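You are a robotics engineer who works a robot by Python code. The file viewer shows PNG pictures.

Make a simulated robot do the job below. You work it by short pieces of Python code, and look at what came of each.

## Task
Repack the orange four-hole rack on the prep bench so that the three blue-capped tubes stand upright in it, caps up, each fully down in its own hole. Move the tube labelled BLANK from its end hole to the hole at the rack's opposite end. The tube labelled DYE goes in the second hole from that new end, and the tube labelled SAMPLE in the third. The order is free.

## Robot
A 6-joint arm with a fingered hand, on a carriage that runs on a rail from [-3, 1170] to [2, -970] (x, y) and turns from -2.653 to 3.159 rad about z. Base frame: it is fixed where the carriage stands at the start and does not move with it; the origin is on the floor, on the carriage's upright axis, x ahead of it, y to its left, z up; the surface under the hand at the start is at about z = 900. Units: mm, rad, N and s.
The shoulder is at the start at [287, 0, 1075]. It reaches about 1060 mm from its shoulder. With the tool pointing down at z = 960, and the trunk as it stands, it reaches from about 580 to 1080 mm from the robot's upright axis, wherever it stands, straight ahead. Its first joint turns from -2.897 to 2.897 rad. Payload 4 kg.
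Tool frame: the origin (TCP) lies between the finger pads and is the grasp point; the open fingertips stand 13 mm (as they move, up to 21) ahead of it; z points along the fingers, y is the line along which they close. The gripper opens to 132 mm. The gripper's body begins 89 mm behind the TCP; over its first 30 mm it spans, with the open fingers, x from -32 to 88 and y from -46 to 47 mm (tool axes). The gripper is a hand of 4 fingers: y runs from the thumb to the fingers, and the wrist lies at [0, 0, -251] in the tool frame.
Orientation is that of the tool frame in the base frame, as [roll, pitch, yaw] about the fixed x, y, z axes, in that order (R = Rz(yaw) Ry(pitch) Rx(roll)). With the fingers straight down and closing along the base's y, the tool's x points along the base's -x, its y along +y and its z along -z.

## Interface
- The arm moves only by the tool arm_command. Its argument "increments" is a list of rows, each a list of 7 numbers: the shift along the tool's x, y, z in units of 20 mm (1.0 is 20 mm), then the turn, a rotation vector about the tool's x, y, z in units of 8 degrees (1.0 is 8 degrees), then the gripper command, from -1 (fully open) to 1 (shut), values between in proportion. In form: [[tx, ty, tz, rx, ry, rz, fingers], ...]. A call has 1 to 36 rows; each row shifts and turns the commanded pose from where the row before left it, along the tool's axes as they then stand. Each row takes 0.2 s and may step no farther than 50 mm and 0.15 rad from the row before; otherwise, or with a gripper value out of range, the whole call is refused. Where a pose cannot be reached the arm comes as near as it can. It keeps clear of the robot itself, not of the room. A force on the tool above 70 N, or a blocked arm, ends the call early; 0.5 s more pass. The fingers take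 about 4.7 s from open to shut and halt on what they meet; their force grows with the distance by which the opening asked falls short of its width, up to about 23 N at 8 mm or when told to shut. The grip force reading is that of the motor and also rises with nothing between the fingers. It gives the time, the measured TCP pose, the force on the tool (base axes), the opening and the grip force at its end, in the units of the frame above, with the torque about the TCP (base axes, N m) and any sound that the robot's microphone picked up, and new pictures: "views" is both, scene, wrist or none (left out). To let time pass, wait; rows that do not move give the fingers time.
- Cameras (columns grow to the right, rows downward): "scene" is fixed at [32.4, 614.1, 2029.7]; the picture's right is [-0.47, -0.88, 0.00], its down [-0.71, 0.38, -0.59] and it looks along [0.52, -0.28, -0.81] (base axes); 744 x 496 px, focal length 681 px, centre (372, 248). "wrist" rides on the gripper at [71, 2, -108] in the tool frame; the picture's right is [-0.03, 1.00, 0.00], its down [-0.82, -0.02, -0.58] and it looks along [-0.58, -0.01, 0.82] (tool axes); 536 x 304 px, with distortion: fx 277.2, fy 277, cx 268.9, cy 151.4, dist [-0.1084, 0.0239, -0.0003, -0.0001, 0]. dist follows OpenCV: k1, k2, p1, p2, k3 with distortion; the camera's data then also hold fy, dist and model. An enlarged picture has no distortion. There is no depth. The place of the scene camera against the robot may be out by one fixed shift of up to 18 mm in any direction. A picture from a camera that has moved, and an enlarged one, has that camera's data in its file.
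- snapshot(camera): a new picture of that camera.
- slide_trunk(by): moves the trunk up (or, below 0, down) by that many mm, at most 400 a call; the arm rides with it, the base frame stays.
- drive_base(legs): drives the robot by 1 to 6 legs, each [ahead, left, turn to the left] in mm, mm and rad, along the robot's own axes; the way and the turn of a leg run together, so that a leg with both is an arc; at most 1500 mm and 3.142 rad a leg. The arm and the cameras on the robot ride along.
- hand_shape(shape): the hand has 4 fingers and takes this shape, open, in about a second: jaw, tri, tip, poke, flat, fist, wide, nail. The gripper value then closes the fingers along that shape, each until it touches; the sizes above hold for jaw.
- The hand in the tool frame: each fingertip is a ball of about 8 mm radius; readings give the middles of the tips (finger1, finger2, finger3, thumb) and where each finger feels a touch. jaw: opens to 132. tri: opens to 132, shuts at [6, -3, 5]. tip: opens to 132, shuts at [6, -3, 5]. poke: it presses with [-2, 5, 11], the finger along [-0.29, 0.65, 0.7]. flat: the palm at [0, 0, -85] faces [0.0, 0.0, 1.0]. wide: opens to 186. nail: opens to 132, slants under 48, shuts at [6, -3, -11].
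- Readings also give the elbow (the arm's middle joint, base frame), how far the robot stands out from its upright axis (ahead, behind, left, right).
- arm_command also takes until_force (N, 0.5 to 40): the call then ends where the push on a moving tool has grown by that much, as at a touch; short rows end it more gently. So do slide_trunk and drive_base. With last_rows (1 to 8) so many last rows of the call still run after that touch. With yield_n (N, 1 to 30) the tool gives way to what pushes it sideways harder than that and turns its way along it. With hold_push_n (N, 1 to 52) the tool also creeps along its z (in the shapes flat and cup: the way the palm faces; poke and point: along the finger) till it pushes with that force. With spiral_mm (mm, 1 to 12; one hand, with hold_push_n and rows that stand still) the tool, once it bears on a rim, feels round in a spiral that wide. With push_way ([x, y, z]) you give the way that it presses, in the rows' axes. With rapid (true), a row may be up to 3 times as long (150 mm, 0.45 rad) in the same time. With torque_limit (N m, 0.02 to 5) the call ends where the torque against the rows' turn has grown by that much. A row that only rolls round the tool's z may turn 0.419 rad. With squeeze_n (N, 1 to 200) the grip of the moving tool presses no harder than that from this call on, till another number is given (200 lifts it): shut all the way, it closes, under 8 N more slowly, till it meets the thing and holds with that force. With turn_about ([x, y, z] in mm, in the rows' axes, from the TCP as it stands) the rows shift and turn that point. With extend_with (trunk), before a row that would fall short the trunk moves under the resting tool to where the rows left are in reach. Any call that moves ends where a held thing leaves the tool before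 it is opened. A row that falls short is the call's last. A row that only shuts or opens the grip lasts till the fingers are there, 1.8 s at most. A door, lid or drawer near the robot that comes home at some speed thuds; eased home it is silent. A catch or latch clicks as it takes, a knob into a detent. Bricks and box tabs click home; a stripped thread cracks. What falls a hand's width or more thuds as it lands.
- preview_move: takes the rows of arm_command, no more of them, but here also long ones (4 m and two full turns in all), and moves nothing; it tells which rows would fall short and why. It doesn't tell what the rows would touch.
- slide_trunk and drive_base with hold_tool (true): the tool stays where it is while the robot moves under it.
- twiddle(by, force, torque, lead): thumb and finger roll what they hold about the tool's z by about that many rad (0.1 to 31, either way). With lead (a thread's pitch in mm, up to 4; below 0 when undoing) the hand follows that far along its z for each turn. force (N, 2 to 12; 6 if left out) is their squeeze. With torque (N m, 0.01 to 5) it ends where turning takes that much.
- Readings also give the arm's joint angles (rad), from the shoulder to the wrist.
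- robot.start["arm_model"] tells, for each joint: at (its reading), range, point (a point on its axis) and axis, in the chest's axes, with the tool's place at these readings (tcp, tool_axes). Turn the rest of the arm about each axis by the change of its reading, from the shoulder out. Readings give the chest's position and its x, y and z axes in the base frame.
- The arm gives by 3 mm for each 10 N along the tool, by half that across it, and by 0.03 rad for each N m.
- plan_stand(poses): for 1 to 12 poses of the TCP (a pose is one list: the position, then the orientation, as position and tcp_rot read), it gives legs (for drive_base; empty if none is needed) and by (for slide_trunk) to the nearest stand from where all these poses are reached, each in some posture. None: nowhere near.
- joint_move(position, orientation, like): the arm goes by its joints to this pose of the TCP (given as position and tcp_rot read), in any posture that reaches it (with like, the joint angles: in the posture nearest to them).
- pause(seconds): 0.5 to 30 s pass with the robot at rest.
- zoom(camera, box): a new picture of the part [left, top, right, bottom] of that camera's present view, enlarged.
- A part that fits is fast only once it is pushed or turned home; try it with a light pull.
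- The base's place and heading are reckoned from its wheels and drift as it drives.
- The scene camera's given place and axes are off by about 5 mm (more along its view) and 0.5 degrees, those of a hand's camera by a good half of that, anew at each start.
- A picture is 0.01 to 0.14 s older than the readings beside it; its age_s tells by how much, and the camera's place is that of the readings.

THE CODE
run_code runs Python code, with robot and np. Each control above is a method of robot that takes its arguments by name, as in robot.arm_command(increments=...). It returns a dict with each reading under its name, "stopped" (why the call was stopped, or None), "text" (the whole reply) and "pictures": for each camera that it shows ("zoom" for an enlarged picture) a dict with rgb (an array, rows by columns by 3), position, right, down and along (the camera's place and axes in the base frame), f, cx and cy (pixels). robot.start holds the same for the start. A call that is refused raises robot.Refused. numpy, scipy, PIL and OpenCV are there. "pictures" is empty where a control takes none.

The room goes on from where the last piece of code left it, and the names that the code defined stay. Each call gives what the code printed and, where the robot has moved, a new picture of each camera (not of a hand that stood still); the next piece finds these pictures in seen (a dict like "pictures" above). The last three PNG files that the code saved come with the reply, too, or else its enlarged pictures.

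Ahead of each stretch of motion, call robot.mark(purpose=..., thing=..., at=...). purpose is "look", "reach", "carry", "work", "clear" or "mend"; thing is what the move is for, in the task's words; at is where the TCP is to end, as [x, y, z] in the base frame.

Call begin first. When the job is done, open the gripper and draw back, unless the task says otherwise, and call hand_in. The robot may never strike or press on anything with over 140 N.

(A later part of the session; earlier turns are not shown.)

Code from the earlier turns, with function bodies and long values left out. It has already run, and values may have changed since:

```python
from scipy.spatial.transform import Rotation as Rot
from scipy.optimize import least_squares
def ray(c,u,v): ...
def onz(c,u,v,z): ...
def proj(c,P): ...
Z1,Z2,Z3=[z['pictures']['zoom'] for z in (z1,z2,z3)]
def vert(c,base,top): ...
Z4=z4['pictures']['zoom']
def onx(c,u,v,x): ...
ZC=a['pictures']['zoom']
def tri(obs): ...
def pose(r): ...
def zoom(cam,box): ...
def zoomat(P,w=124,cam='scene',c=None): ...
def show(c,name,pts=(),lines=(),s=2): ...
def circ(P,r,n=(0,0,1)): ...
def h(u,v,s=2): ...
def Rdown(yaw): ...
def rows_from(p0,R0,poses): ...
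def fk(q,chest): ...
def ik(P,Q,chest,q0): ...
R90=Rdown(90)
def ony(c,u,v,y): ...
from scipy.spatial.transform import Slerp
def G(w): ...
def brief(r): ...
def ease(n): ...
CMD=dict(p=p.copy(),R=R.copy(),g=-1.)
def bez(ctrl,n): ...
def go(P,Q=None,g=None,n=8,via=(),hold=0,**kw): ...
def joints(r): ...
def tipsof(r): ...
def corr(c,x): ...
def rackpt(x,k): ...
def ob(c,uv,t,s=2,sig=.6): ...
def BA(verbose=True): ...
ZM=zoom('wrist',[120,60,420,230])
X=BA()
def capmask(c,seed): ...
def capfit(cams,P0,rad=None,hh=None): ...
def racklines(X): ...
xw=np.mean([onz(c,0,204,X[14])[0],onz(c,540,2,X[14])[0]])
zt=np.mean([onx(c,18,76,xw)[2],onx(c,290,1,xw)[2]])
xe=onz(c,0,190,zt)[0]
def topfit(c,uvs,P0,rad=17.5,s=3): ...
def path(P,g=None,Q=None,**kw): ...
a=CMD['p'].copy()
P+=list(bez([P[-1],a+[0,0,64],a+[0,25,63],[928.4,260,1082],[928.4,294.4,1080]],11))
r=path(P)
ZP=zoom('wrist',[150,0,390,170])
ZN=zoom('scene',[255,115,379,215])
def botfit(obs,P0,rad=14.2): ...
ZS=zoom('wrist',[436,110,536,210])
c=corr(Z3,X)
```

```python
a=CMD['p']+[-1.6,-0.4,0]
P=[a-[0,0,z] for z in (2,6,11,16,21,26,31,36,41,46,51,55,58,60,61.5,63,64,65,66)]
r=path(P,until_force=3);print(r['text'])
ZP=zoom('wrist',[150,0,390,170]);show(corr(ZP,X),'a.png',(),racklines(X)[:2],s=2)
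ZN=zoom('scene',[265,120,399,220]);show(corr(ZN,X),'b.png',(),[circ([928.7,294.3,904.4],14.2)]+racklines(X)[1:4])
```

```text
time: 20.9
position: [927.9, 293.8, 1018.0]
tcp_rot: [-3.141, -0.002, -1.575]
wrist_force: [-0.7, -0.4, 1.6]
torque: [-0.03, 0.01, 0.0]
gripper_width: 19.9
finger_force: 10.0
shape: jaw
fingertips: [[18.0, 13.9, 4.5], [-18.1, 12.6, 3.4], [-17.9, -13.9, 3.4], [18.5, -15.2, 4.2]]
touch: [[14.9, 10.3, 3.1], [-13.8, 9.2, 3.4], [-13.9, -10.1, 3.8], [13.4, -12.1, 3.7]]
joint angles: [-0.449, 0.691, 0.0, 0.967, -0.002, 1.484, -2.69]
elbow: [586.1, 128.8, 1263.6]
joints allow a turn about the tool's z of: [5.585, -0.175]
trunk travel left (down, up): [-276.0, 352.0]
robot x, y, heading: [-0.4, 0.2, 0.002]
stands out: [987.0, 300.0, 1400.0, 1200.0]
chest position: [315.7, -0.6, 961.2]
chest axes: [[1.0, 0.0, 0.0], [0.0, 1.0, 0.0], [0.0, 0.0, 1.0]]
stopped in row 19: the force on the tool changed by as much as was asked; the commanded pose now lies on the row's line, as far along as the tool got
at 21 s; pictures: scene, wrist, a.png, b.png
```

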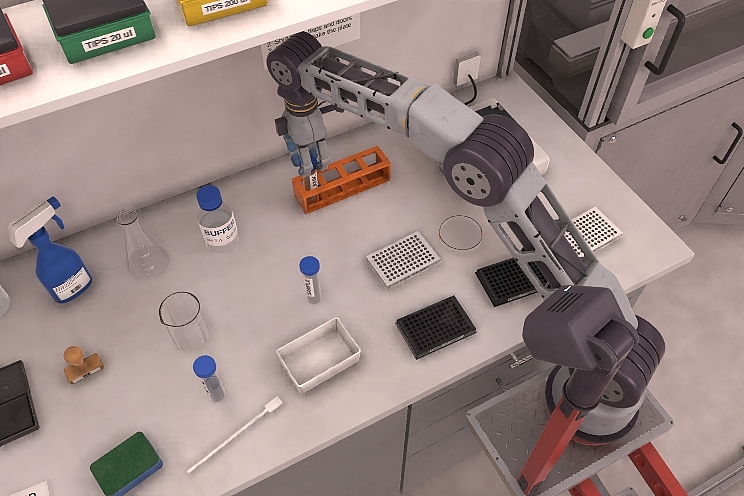

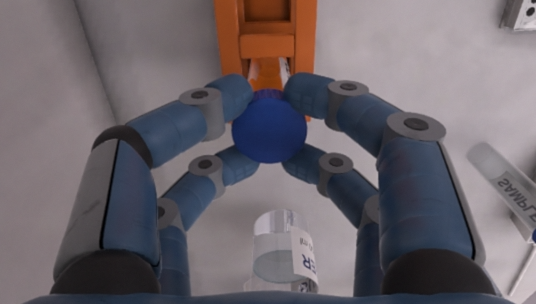

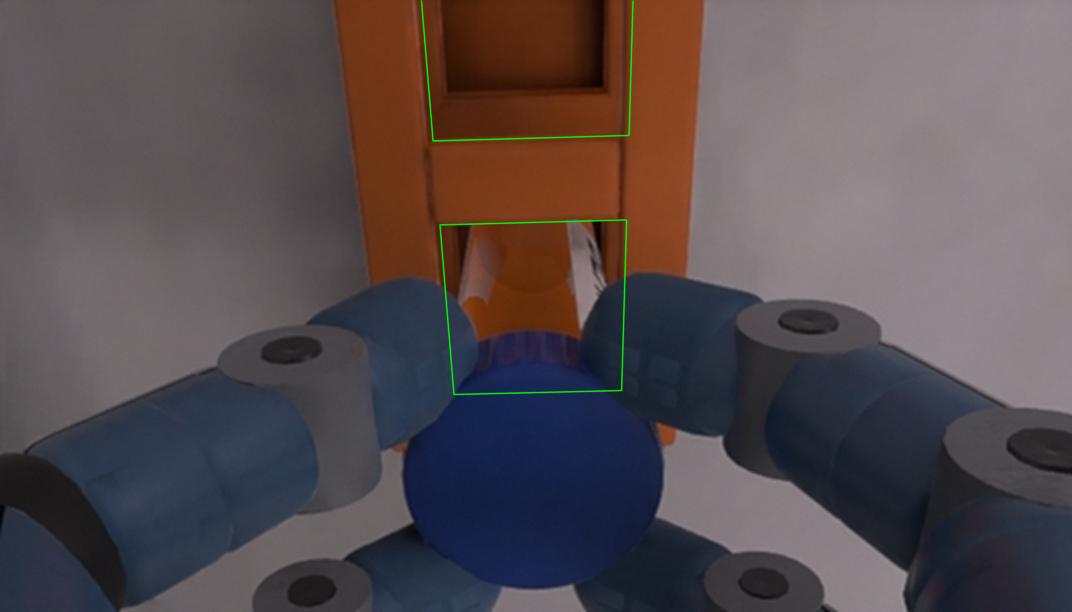

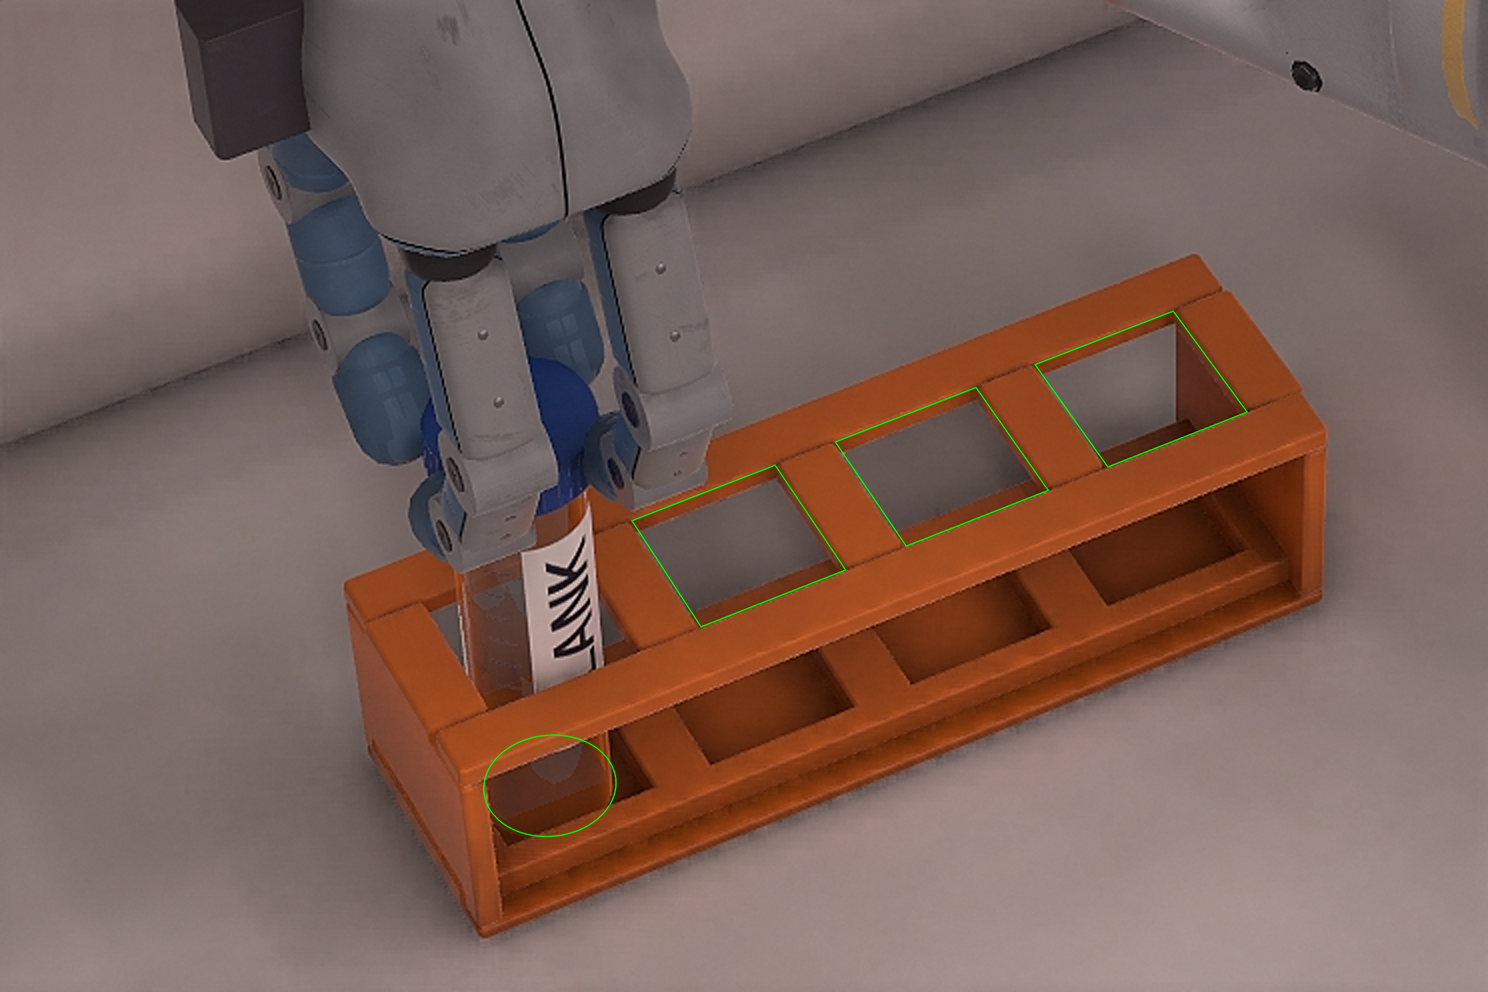

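```python
CMD.update(p=np.array([a[0],a[1],r['position'][2]]),R=R90)
def release(z=1048):
    a=CMD['p'].copy()
    return path([a,a,a,a,a,a+[0,0,3],a+[0,0,10],a+[0,0,20],[a[0],a[1],z]],g=[G(w) for w in (24,30,36,42,44,44,44,44,44)])
robot.mark(purpose='clear',thing='tube labelled BLANK',at=[928,294,1048])
r=release();brief(r)
if not r['stopped'] and r['gripper_width']>40:
    robot.mark(purpose='reach',thing='tube labelled DYE',at=[603,629,1014])
    r=go([603,628.6,1044],g=G(48),n=18,via=[[880,335,1075],[640,590,1085]]);brief(r)
    ZM=zoom('wrist',[150,0,390,170]);show(ZM,'a.png',s=2)
    cf=capfit([Z3,ZM],np.array([603,629,1017.]));print(cf)
    ZN=zoom('scene',[270,125,404,220]);show(ZN,'b.png')
```

```text
stopped None
time 24.2
position [927.8, 294.2, 1047.4]
tcp_rot [-3.141, -0.002, -1.575]
wrist_force [0.1, -0.1, 0.4]
torque [-0.01, -0.02, -0.01]
gripper_width 43.4
finger_force 0.0
fingertips [[17.5, 29.9, 5.8], [-18.1, 29.4, 4.8], [-17.9, -29.8, 5.0], [19.7, -29.8, 5.8]]
joint angles [-0.45, 0.698, 0.0, 0.878, -0.002, 1.566, -2.688]
elbow [590.0, 133.6, 1261.7]
chest position [315.7, -0.6, 961.2]
stopped None
time 28.1
position [603.7, 630.5, 1043.0]
tcp_rot [-3.141, -0.002, -1.575]
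wrist_force [0.3, -0.4, 0.7]
torque [0.01, 0.01, -0.01]
gripper_width 46.8
finger_force 0.2
fingertips [[17.9, 31.0, 6.2], [-18.3, 31.4, 5.1], [-17.6, -32.4, 4.4], [18.5, -30.6, 5.0]]
joint angles [-1.143, 0.749, 0.0, 0.796, -0.002, 1.599, -1.995]
elbow [449.3, 290.8, 1247.0]
chest position [315.7, -0.6, 961.2]
(array([ 605.12,  629.15, 1014.16,   17.85,   10.12]), np.float64(0.13177871655304696))
at 28 s; pictures: scene, wrist, a.png, b.png
```

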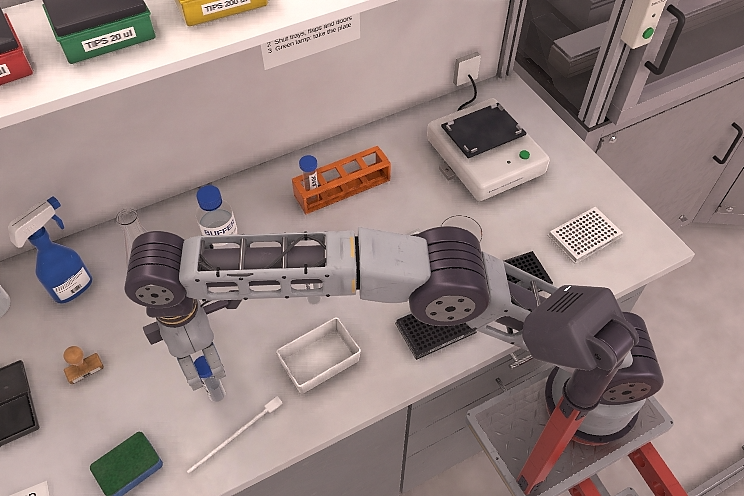

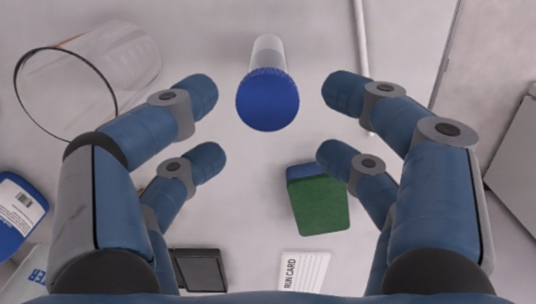

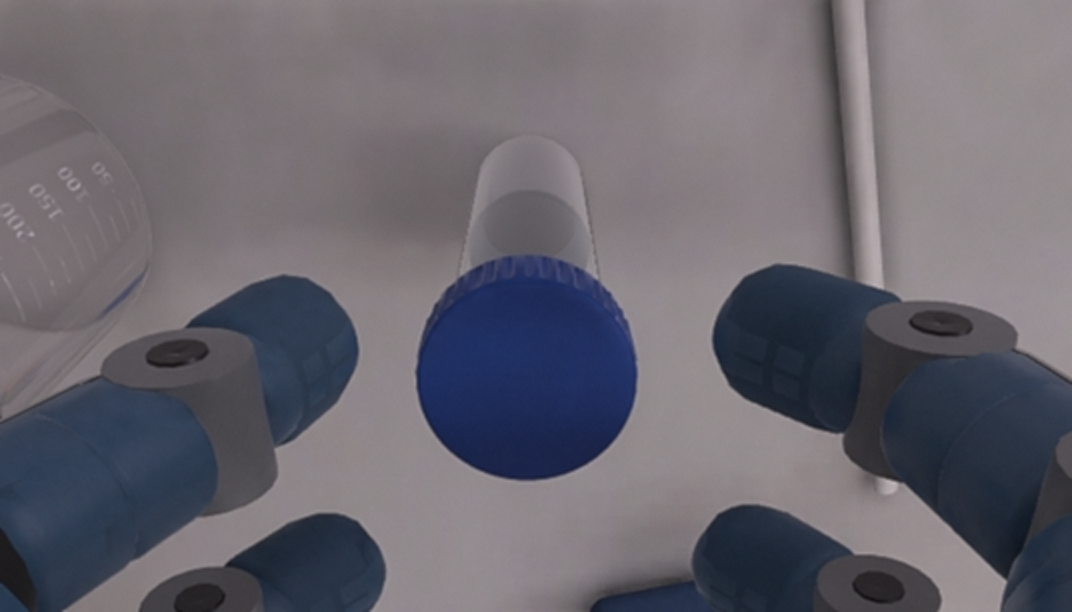

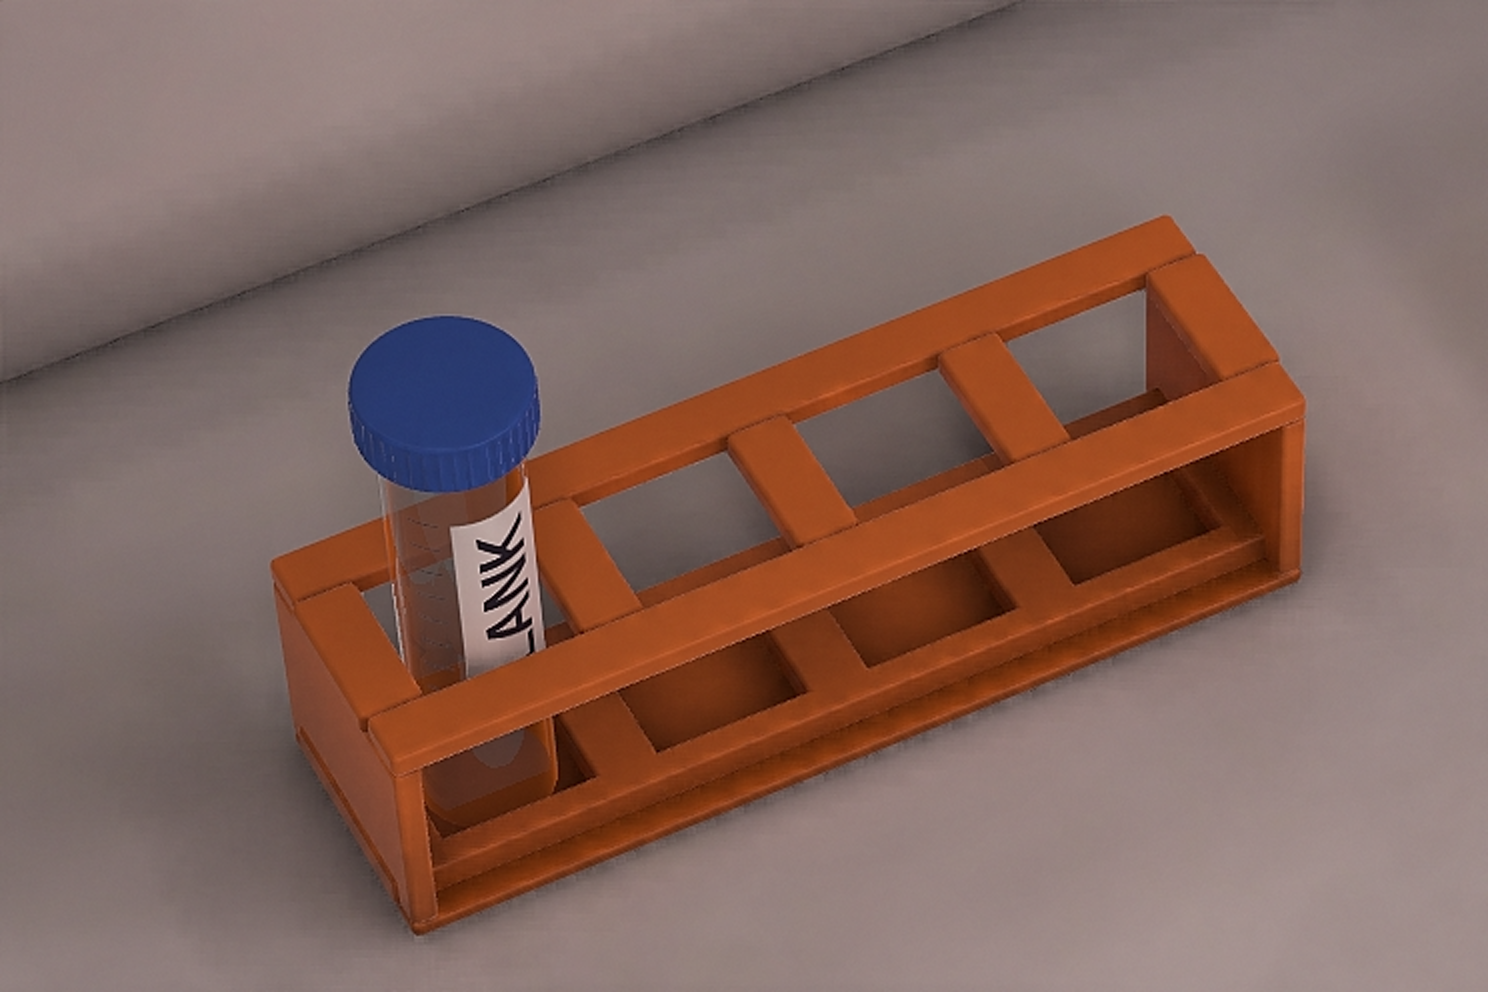

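```python
print(capfit([ZM],np.array([604,629,1016.]),17.51,11.38))
print(topfit(ZM,[(417,370),(636,368),(527,479),(527,279)],[604,629,1016],s=2))
c=corr(ZM,X)
for z in (900,901.4): print([onz(c,*h(*q),z) for q in [(529,134),(477,182),(583,180)]])
print('blank',capfit([ZN],np.array([928,294,1020.]),17.51,11.38),onz(corr(ZN,X),*h(443,384),1020.4))
```

```text
(array([ 604.98,  628.73, 1015.13,   18.  ,   12.  ]), np.float64(0.09711462808941027))
[ 604.91  628.28 1016.  ]
[array([604.94, 614.43, 900.  ]), array([618.71, 625.72, 900.  ]), array([591.3 , 625.89, 900.  ])]
[array([604.92, 614.14, 901.4 ]), array([618.61, 625.37, 901.4 ]), array([591.36, 625.54, 901.4 ])]
blank (array([ 921.68,  296.93, 1028.26,   18.  ,   12.  ]), np.float64(0.10766302129789704)) [ 928.3   294.23 1020.4 ]
at 28 s; pictures: none, as the robot has not moved
```

```python
robot.mark(purpose='reach',thing='tube labelled DYE',at=[605,628.6,1014])
r=go([604.0,626.9,1014.0],g=G(36),n=6);brief(r)
if not r['stopped'] and np.linalg.norm(np.array(r['position'])-[605,628.7,1014])<1.6:
    r=go(CMD['p'],g=G(13),n=4,hold=2,squeeze_n=10);print(r['text'])
ZP=zoom('wrist',[150,0,390,170]);show(ZP,'a.png',s=3)
ZN=zoom('scene',[150,325,274,408])
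```

```text
stopped None
time 29.6
position [604.1, 628.7, 1014.0]
tcp_rot [-3.141, -0.002, -1.575]
wrist_force [-0.3, 0.0, 0.9]
torque [-0.01, -0.01, 0.0]
gripper_width 35.5
finger_force 0.0
fingertips [[18.1, 26.5, 4.5], [-17.5, 25.9, 5.5], [-18.0, -26.1, 6.2], [19.4, -25.6, 6.2]]
joint angles [-1.14, 0.735, 0.0, 0.897, 0.0, 1.51, -1.998]
elbow [445.7, 284.5, 1250.3]
chest position [315.7, -0.6, 961.2]
time: 31.6
position: [604.2, 628.7, 1014.0]
tcp_rot: [-3.141, -0.002, -1.575]
wrist_force: [-0.3, 0.3, -0.9]
mean force: [0.08, 0.01, 0.29]
torque: [0.01, -0.02, 0.01]
gripper_width: 19.2
finger_force: 6.9
shape: jaw
fingertips: [[18.3, 13.9, 4.4], [-18.1, 13.3, 3.5], [-18.6, -13.7, 4.6], [19.0, -15.0, 3.8]]
touch: [[13.7, 10.7, 4.4], [-13.7, 9.7, 3.7], [-14.4, -11.6, 4.2], [14.9, -11.4, 3.5]]
joint angles: [-1.14, 0.735, 0.0, 0.897, 0.0, 1.51, -1.998]
elbow: [445.7, 284.5, 1250.3]
joints allow a turn about the tool's z of: [4.887, -0.873]
trunk travel left (down, up): [-276.0, 352.0]
robot x, y, heading: [-0.4, 0.2, 0.002]
stands out: [664.0, 300.0, 1400.0, 1200.0]
chest position: [315.7, -0.6, 961.2]
chest axes: [[1.0, 0.0, 0.0], [0.0, 1.0, 0.0], [0.0, 0.0, 1.0]]
at 32 s; pictures: scene, wrist, a.png
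```

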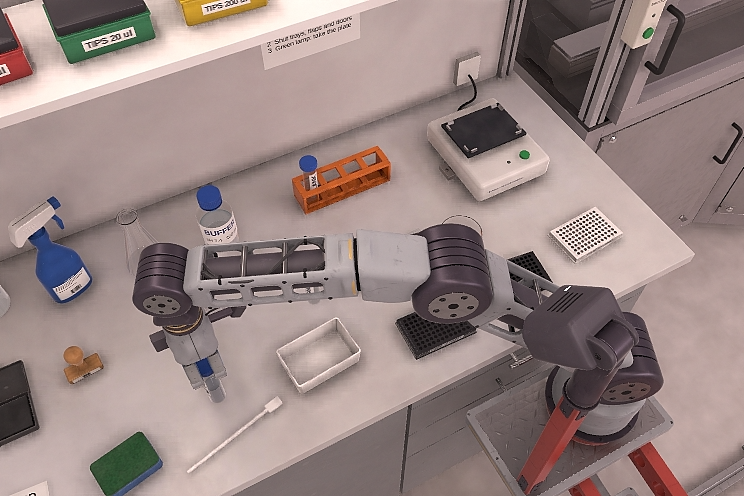

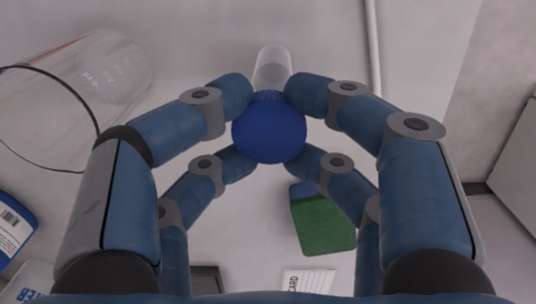

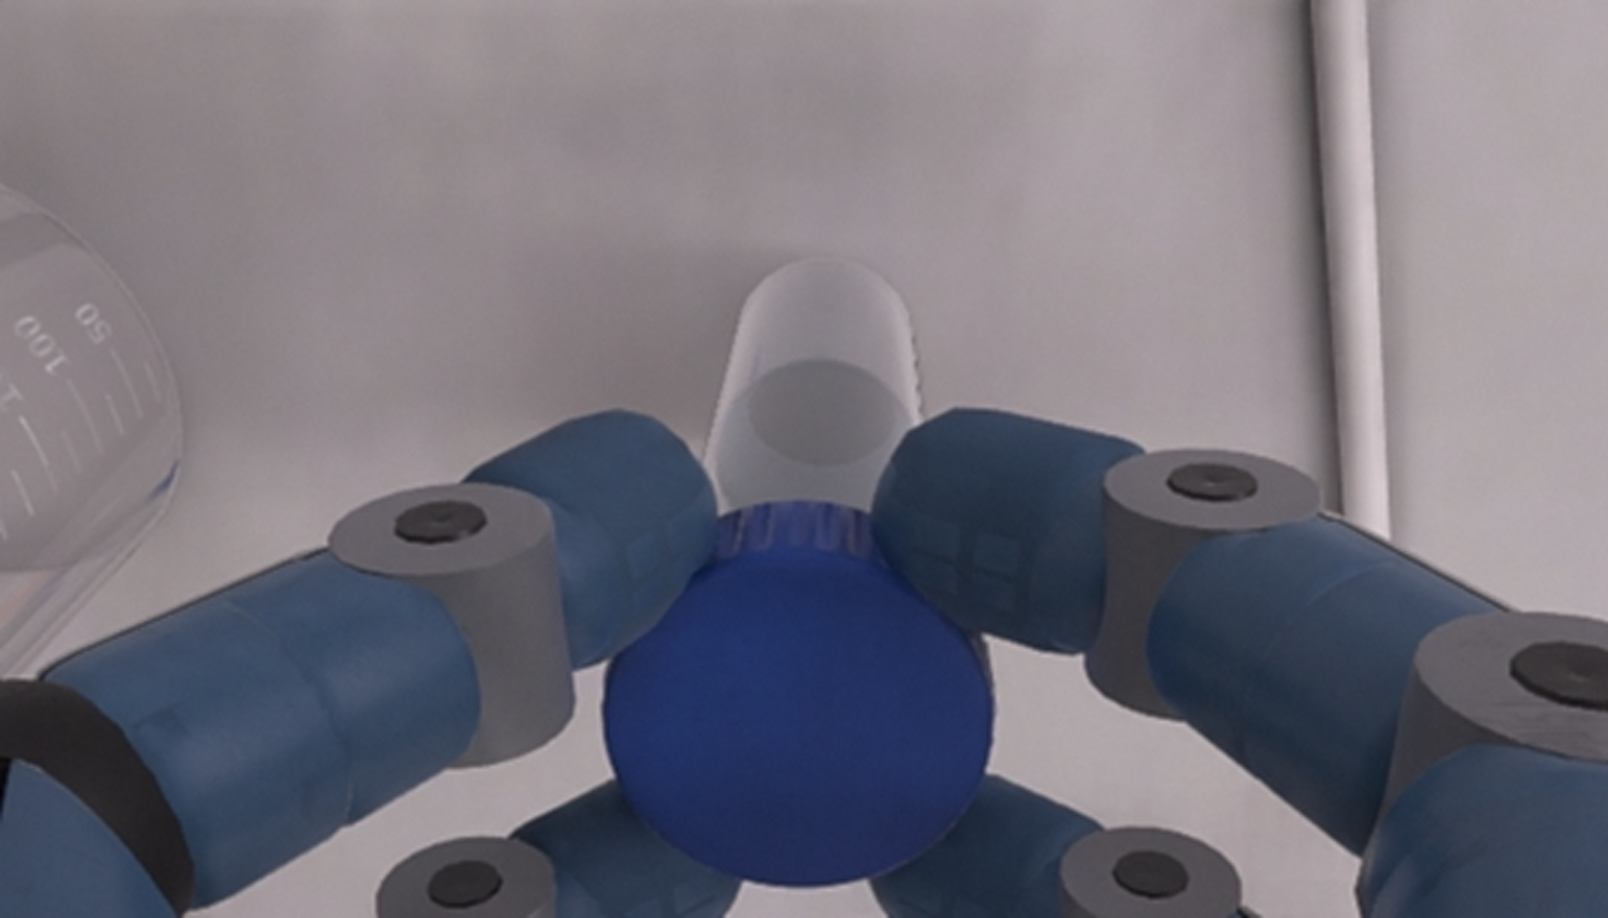

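```python
def footfit(c,qs,z,s=3,rad=14.07):
    c=corr(c,X);pp=np.array([onz(c,*h(*q,s),z)[:2] for q in qs])
    s=least_squares(lambda x:np.linalg.norm(pp-x,axis=1)-rad,pp.mean(0)+[0,8]);return np.r_[s.x,z]
top=topfit(ZP,[(603,710),(994,708),(800,887),(800,553),(660,838),(940,835)],[605,629,1016])
foot=footfit(ZP,[(824,256),(772,272),(740,312),(880,273),(910,315)],top[2]-116)
pm,Rm=pose(r);tl=Rm.T@(top-pm);fl=Rm.T@(foot-pm);print(top,foot,tl,fl)
def upright(top,foot):
    u=(top-foot)/np.linalg.norm(top-foot);return Rot.from_rotvec(np.cross(u,[0,0,1])).as_matrix()
U=upright(top,foot);print(np.degrees(Rot.from_matrix(U).as_rotvec()))
H2=rackpt(X,('h',2,0,0))+[.3,0,0]
goal=H2+[0,0,10]-U@(foot-pm);print(goal)
a=CMD['p'].copy();gc=goal-[.9,.2,0]
P=[a+[0,0,z] for z in (3,9,18)]
P+=list(bez([P[-1],a+[5,-10,75],[730,520,1080],[900,480,1080],[760,240,1080],[860,gc[1],1081],gc],26))
P=np.array(P);print(P,np.linalg.norm(np.diff(P,axis=0),axis=1))
for n,o,rr in [('beaker',(738,629),38),('sample',(704,395),18),('buffer',(922,503),36),('blank',(928,294),18)]:print(n,np.linalg.norm(P[:,:2]-o,axis=1).min()-rr-14.2)
```

```text
[ 605.9   626.8  1017.45] [602.43 627.69 901.45] [ 1.9  -1.71 -3.45] [  0.79   1.84 112.55]
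[-0.44 -1.72  0.  ]
[ 927.37  248.2  1078.67]
[[ 604.    626.9  1017.  ]
 [ 604.    626.9  1023.  ]
 [ 604.    626.9  1032.  ]
 [ 605.91  624.53 1040.19]
 [ 611.46  619.38 1048.97]
 [ 620.79  611.71 1056.55]
 [ 633.05  602.15 1062.56]
 [ 647.51  591.02 1067.25]
 [ 663.6   578.43 1070.88]
 [ 680.83  564.34 1073.67]
 [ 698.72  548.68 1075.79]
 [ 716.78  531.37 1077.35]
 [ 734.5   512.35 1078.46]
 [ 751.38  491.62 1079.23]
 [ 766.95  469.3  1079.72]
 [ 780.86  445.63 1080.02]
 [ 792.96  420.98 1080.18]
 [ 803.29  395.79 1080.24]
 [ 812.14  370.55 1080.26]
 [ 820.02  345.75 1080.25]
 [ 827.64  321.86 1080.22]
 [ 835.97  299.5  1080.18]
 [ 846.29  279.61 1080.12]
 [ 859.76  263.91 1080.  ]
 [ 875.79  254.17 1079.8 ]
 [ 891.84  249.74 1079.55]
 [ 906.05  248.27 1079.25]
 [ 917.69  247.99 1078.95]
 [ 926.47  248.   1078.67]] [ 6.    9.    8.74 11.59 14.26 16.67 18.84 20.75 22.43 23.87 25.07 26.02 26.74 27.22 27.46 27.46 27.22 26.74 26.03 25.07 23.87 22.41 20.69 18.76 16.65 14.28
 11.66  8.78]
beaker 34.113533353483234
sample 59.83722445284663
buffer 102.15341802428033
blank 13.826610911599264
at 32 s; pictures: none, as the robot has not moved
```

```python
robot.mark(purpose='carry',thing='tube labelled DYE',at=[927.4,248.2,1017])
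r=path(list(P),Q=U@R90);print(r['text'])
ZP=zoom('wrist',[150,0,390,170]);show(corr(ZP,X),'a.png',(),racklines(X)[1:3],s=3)
ZN=zoom('scene',[265,115,389,215]);show(corr(ZN,X),'b.png')
```

```text
time: 37.9
position: [926.0, 248.3, 1079.5]
tcp_rot: [-3.118, -0.014, -1.571]
wrist_force: [-0.4, 0.4, -0.3]
torque: [0.02, 0.01, -0.01]
gripper_width: 18.9
finger_force: 6.9
shape: jaw
fingertips: [[18.3, 13.9, 4.4], [-17.9, 13.9, 3.7], [-18.6, -13.7, 4.6], [18.6, -14.5, 3.5]]
touch: [[12.7, 10.9, 4.1], [-13.7, 10.2, 3.9], [-13.3, -10.7, 4.0], [14.6, -11.3, 3.6]]
joint angles: [-0.394, 0.621, 0.0, 0.93, -0.021, 1.571, -2.745]
elbow: [573.8, 108.1, 1282.1]
joints allow a turn about the tool's z of: [5.76, -0.175]
trunk travel left (down, up): [-276.0, 352.0]
robot x, y, heading: [-0.4, 0.2, 0.002]
stands out: [985.0, 300.0, 1400.0, 1200.0]
chest position: [315.8, -0.6, 961.2]
chest axes: [[1.0, 0.0, -0.0001], [0.0, 1.0, 0.0], [0.0001, 0.0, 1.0]]
at 38 s; pictures: scene, wrist, a.png, b.png
```

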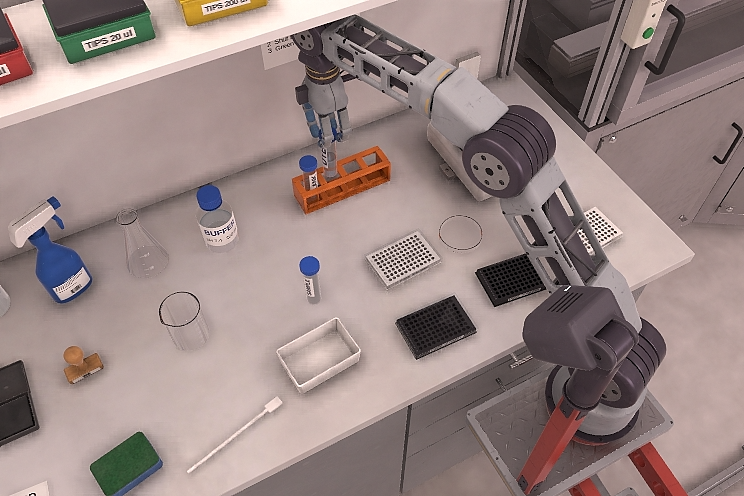

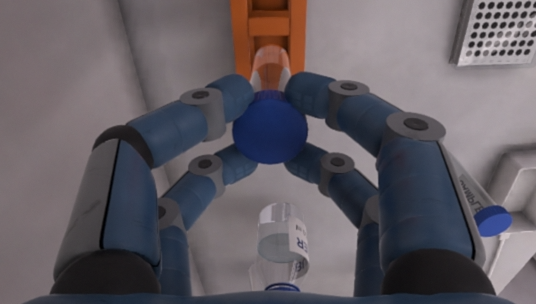

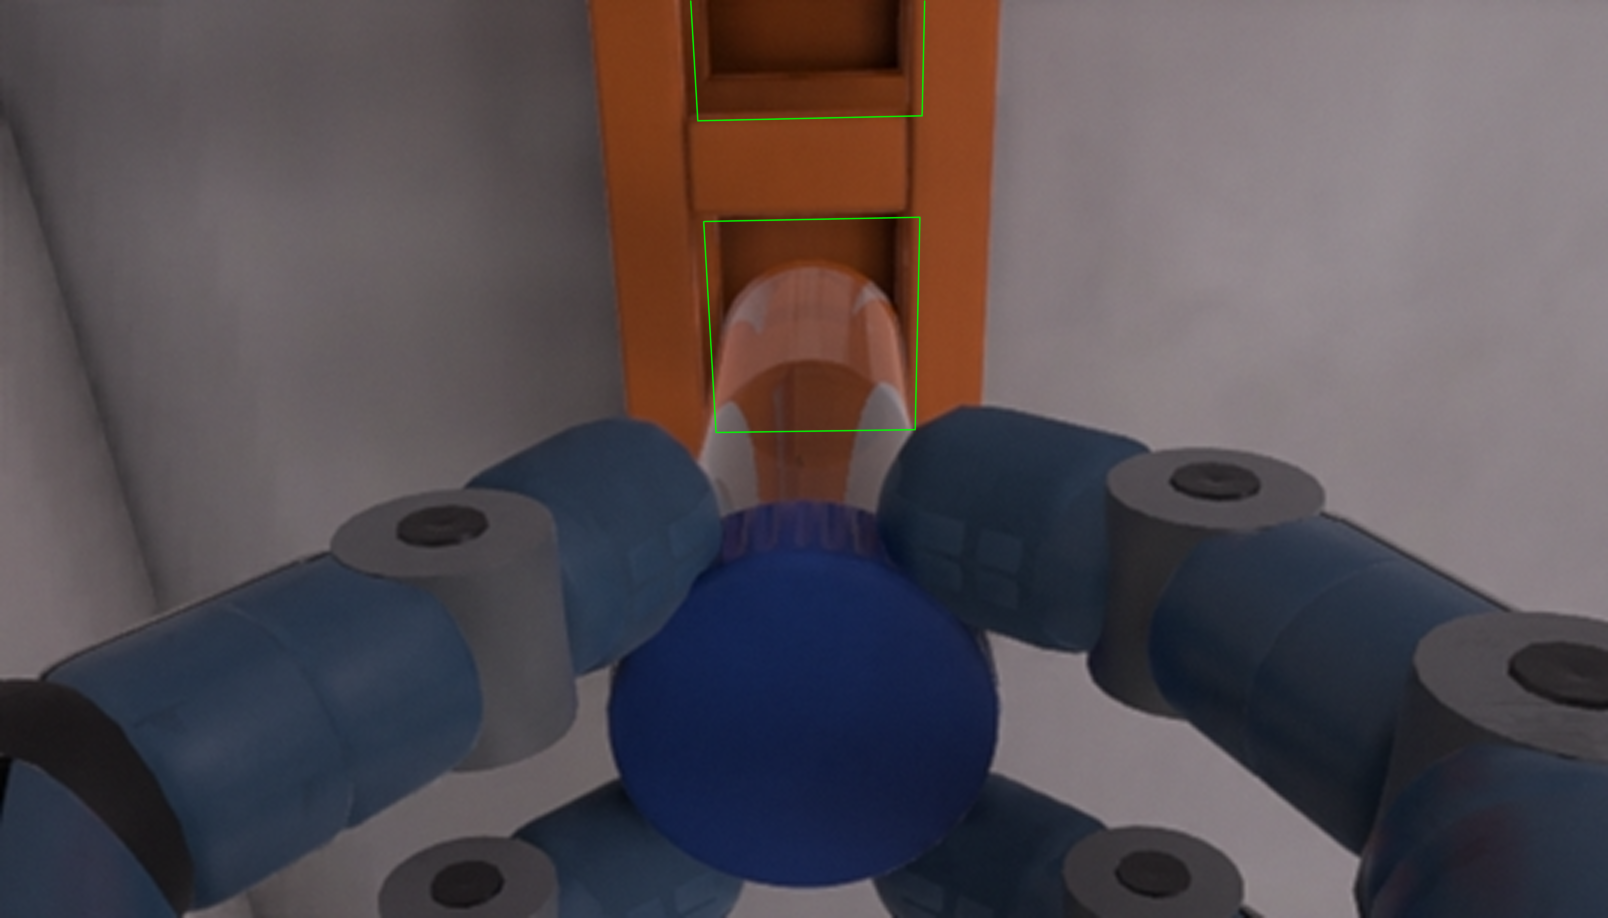

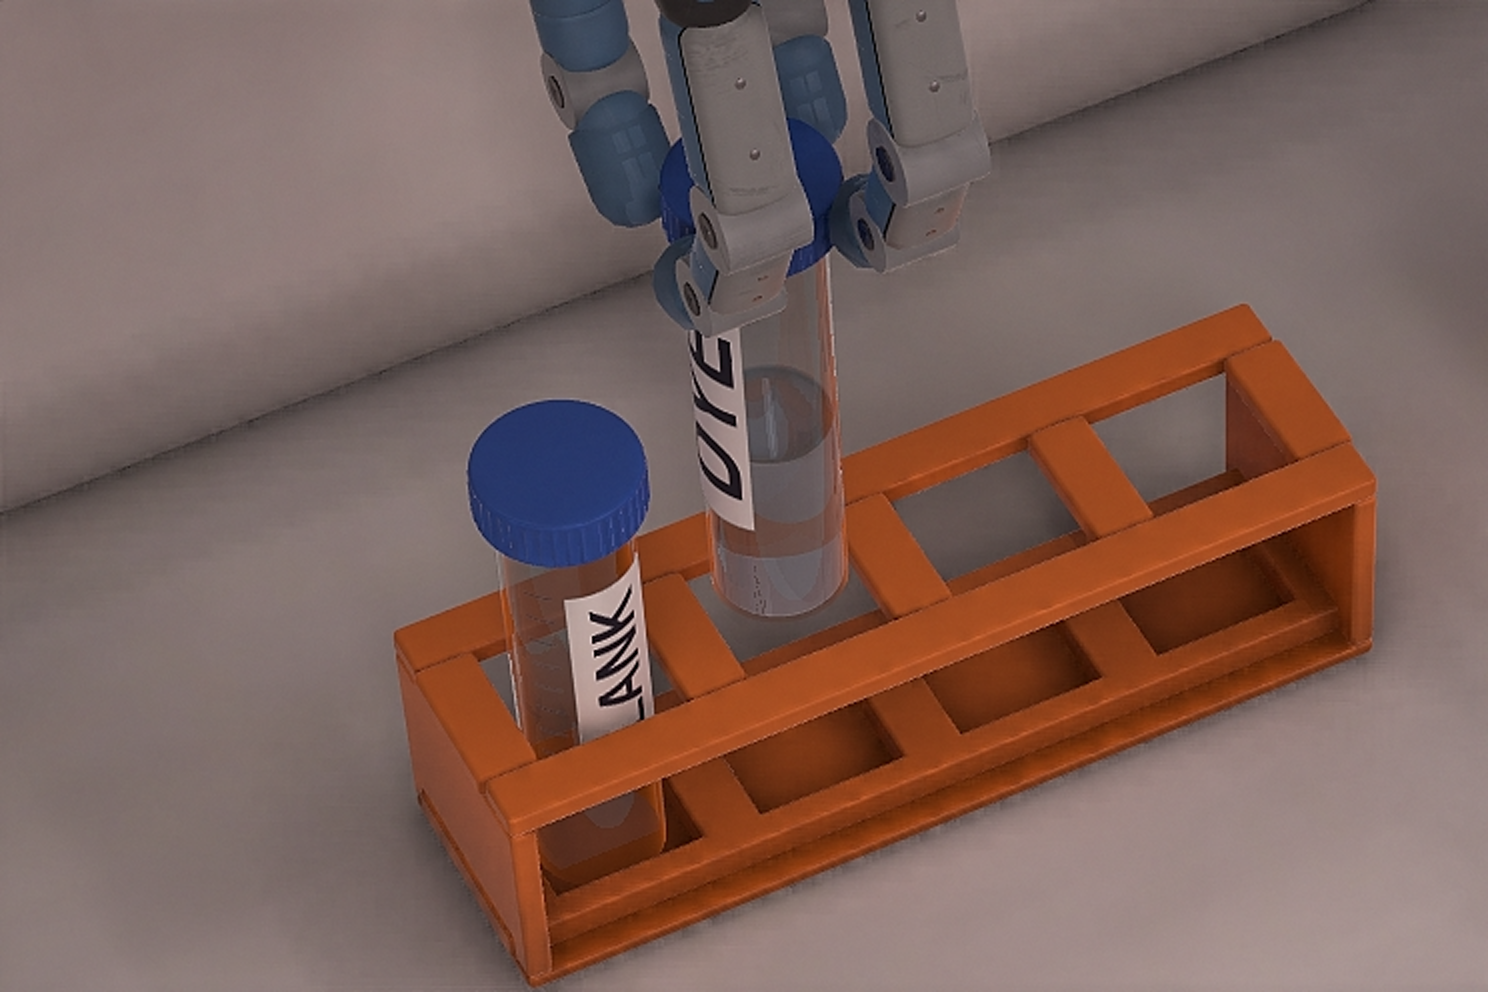

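```python
def anchor(c,obs,s=3):
    cc=corr(c,X);d=np.mean([rackpt(X,k)-onz(cc,*h(*q,s),X[14]+X[16]) for q,k in obs],0)
    e=dict(c);e['position']=c['position']+d;print('shift',d);return e
ZQ=anchor(ZP,[((689,119),('h',3,1,1)),((912,115),('h',3,-1,1)),((695,216),('h',2,1,-1)),((909,212),('h',2,-1,-1))])
anchor(ZN,[((885,494),('h',3,1,1)),((1030,439),('h',3,1,-1)),((1096,540),('h',3,-1,-1)),((951,595),('h',3,-1,1))],2)
f=botfit([(ZQ,3,[(813,260),(757,279),(725,322),(870,279),(900,322)]),(ZN,2,[(711,570),(735,606),(780,619),(825,602),(849,562)])],[929,246,966]);print(f)
top=topfit(ZQ,[(608,712),(999,708),(804,887),(803,553)],[929,246,1082]);print(top,rackpt(X,('h',2,0,0)))
c=corr(ZN,X)
for z,l,rr in [(1040,(693,360),(835,350)),(970,(711,560),(848,552))]:
    print((onz(c,*h(*l),z)+onz(c,*h(*rr),z))/2)
```

```text
shift [-1.38  0.44  0.  ]
shift [ 0.37 -0.19  0.  ]
(array([927.21, 248.07, 967.38,  14.52]), array([ 0.1 , -0.  ,  0.01,  0.25,  0.1 , -0.01, -0.09,  0.36, -0.49, -0.16,  0.16]))
[ 925.55  247.62 1081.95] [928.67 246.33 956.14]
[ 918.41  251.71 1040.  ]
[927.53 247.95 970.  ]
at 38 s; pictures: none, as the robot has not moved
```

```python
a=CMD['p']+[1.9,-1.6,0];Qc=CMD['R']
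P=[a-[0,0,z] for z in (2,6,11,16,21,26,31,36,41,46,51,55,58,60,61.5,63,64,65,66,67)]
r=path(P,until_force=3);print(r['text'])
ZP=zoom('wrist',[150,0,390,170]);show(corr(ZP,X),'a.png',s=2)
ZN=zoom('scene',[265,120,399,220]);show(corr(ZN,X),'b.png',(),[circ([928.7,246.3,904.4],14.2)]+racklines(X)[2:4])
```

```text
time: 41.9
position: [929.5, 245.8, 1018.0]
tcp_rot: [-3.114, -0.012, -1.573]
wrist_force: [-0.1, -0.4, 0.1]
torque: [0.01, 0.01, -0.01]
gripper_width: 19.0
finger_force: 8.8
shape: jaw
fingertips: [[18.3, 13.9, 4.4], [-17.9, 13.9, 3.7], [-18.6, -13.7, 4.6], [17.8, -13.9, 3.1]]
touch: [[14.5, 10.9, 4.5], [-14.3, 9.9, 4.1], [-14.5, -9.9, 3.7], [15.3, -9.3, 2.5]]
joint angles: [-0.389, 0.618, 0.0, 1.098, -0.021, 1.407, -2.747]
elbow: [575.1, 104.0, 1283.6]
joints allow a turn about the tool's z of: [5.76, -0.175]
trunk travel left (down, up): [-276.0, 352.0]
robot x, y, heading: [-0.4, 0.2, 0.002]
stands out: [988.0, 300.0, 1400.0, 1200.0]
chest position: [315.7, -0.6, 961.2]
chest axes: [[1.0, 0.0, 0.0], [0.0, 1.0, 0.0], [0.0, 0.0, 1.0]]
stopped in row 17: the force on the tool changed by as much as was asked; the commanded pose now lies on the row's line, as far along as the tool got
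at 42 s; pictures: scene, wrist, a.png, b.png
```

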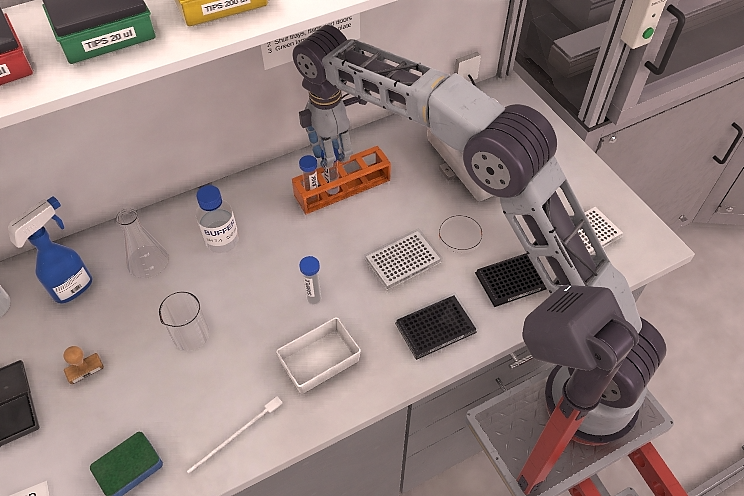

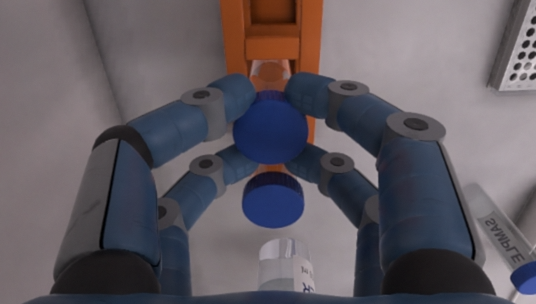

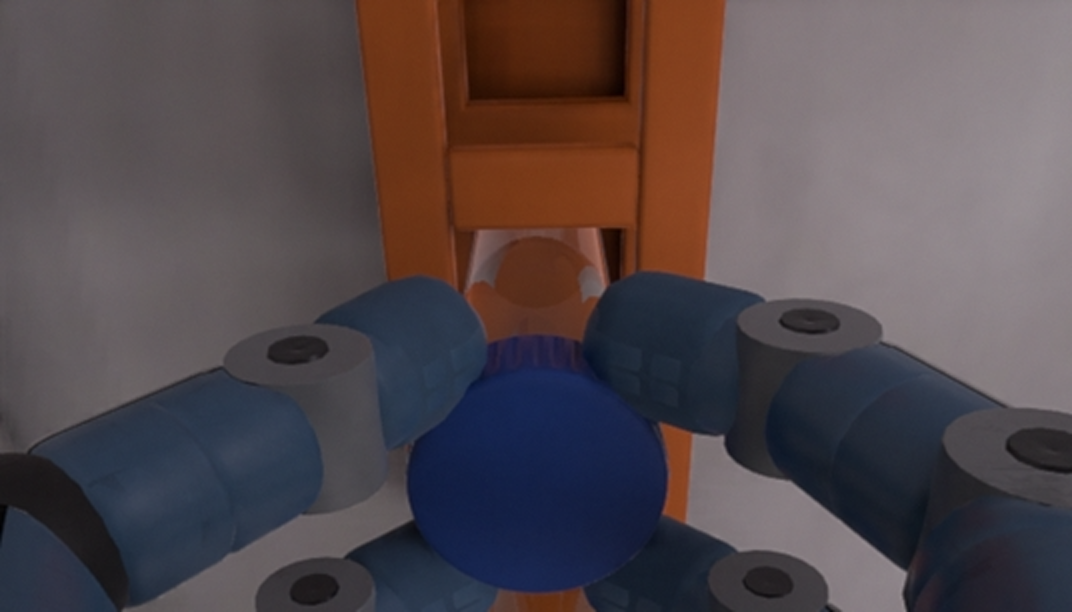

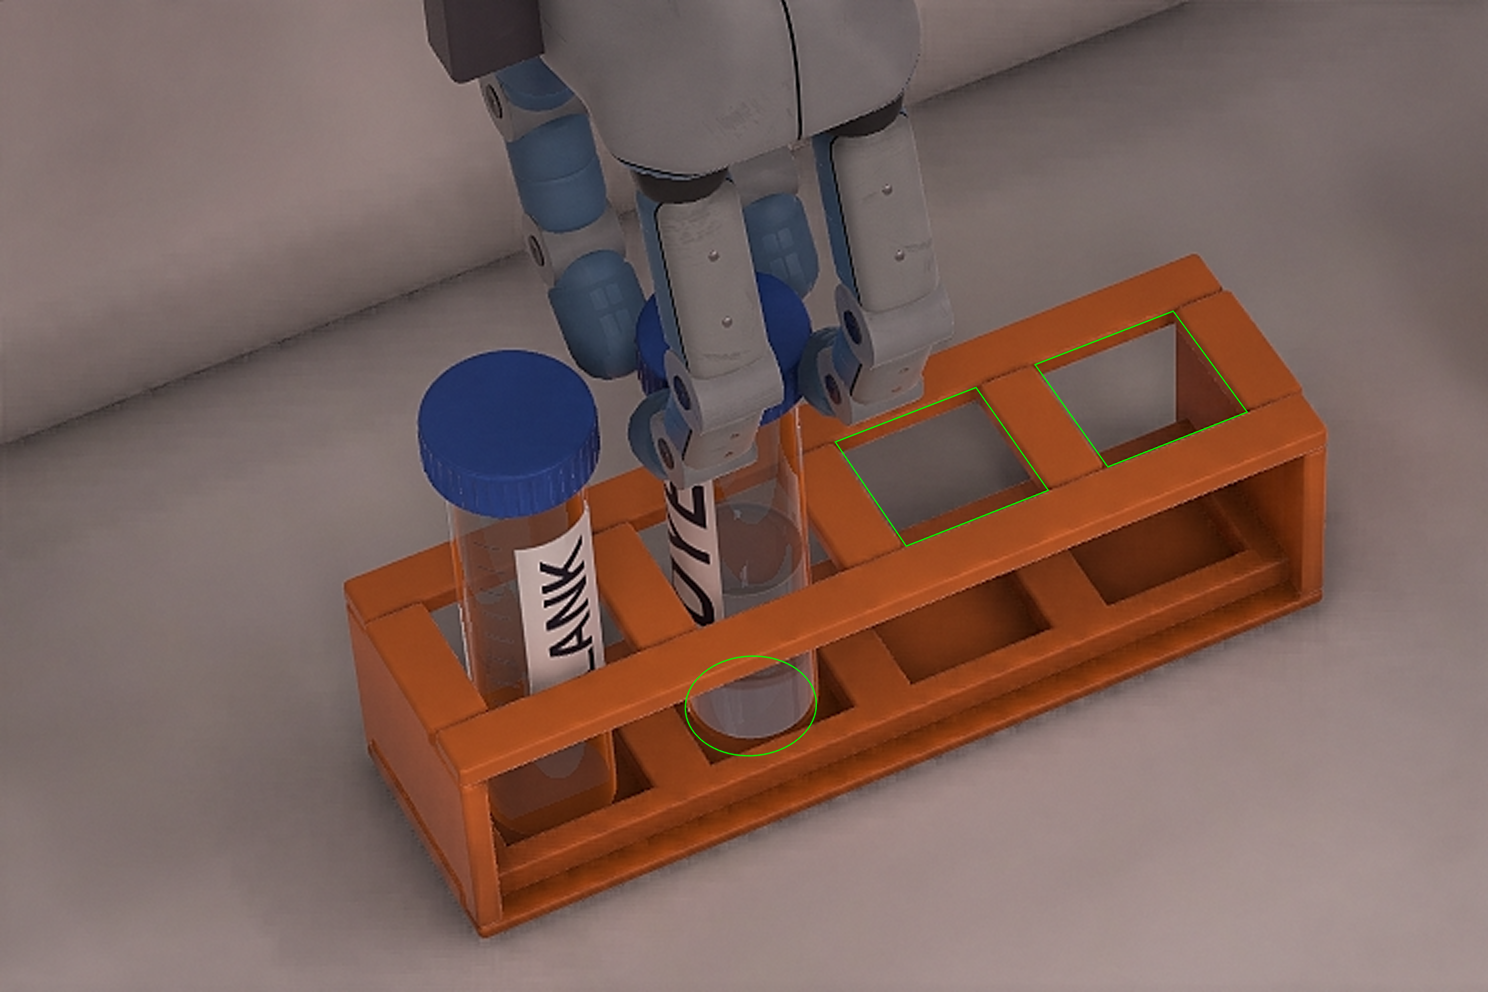

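```python
CMD.update(p=np.array([a[0],a[1],r['position'][2]]),R=Qc)
robot.mark(purpose='clear',thing='tube labelled DYE',at=[929,246,1048])
r=release();brief(r)
if not r['stopped'] and r['gripper_width']>40:
    robot.mark(purpose='reach',thing='tube labelled SAMPLE',at=[704.5,394.7,1014.5])
    r=go([704.8,393.8,1044],Q=R90,g=G(48),n=12,via=[[890,265,1068],[725,380,1072]]);brief(r)
    ZM=zoom('wrist',[150,0,390,170]);show(ZM,'a.png',s=2)
    print(capfit([Z2,ZM],np.array([704,395,1016.])),capfit([ZM],np.array([704,395,1016.]),17.51,11.38))
    ZN=zoom('scene',[270,125,404,220]);show(ZN,'b.png')
```

```text
stopped None
time 45.2
position [929.8, 245.4, 1048.3]
tcp_rot [-3.114, -0.012, -1.573]
wrist_force [-1.2, 0.2, -0.1]
torque [-0.01, 0.0, 0.0]
gripper_width 43.9
finger_force 0.0
fingertips [[18.4, 30.1, 4.5], [-18.5, 30.3, 5.6], [-18.0, -29.9, 4.8], [18.1, -29.2, 5.3]]
joint angles [-0.389, 0.618, 0.0, 1.019, -0.021, 1.485, -2.749]
elbow [575.1, 104.0, 1283.6]
chest position [315.7, -0.6, 961.2]
stopped None
time 48.2
position [706.8, 394.1, 1044.1]
tcp_rot [-3.136, -0.003, -1.573]
wrist_force [-0.1, 0.7, 0.4]
torque [0.01, 0.02, 0.02]
gripper_width 46.9
finger_force 0.0
fingertips [[18.3, 31.4, 5.7], [-18.6, 31.1, 4.6], [-18.2, -30.9, 5.0], [18.3, -31.9, 5.0]]
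joint angles [-0.792, 0.34, 0.0, 1.477, -0.005, 1.321, -2.347]
elbow [444.2, 124.5, 1346.6]
chest position [315.7, -0.6, 961.2]
(array([ 706.42,  394.99, 1013.77,   17.78,   11.  ]), np.float64(0.18345156488523967)) (array([ 706.62,  394.41, 1015.61,   18.  ,   12.  ]), np.float64(0.09549691937204134))
at 48 s; pictures: scene, wrist, a.png, b.png
```

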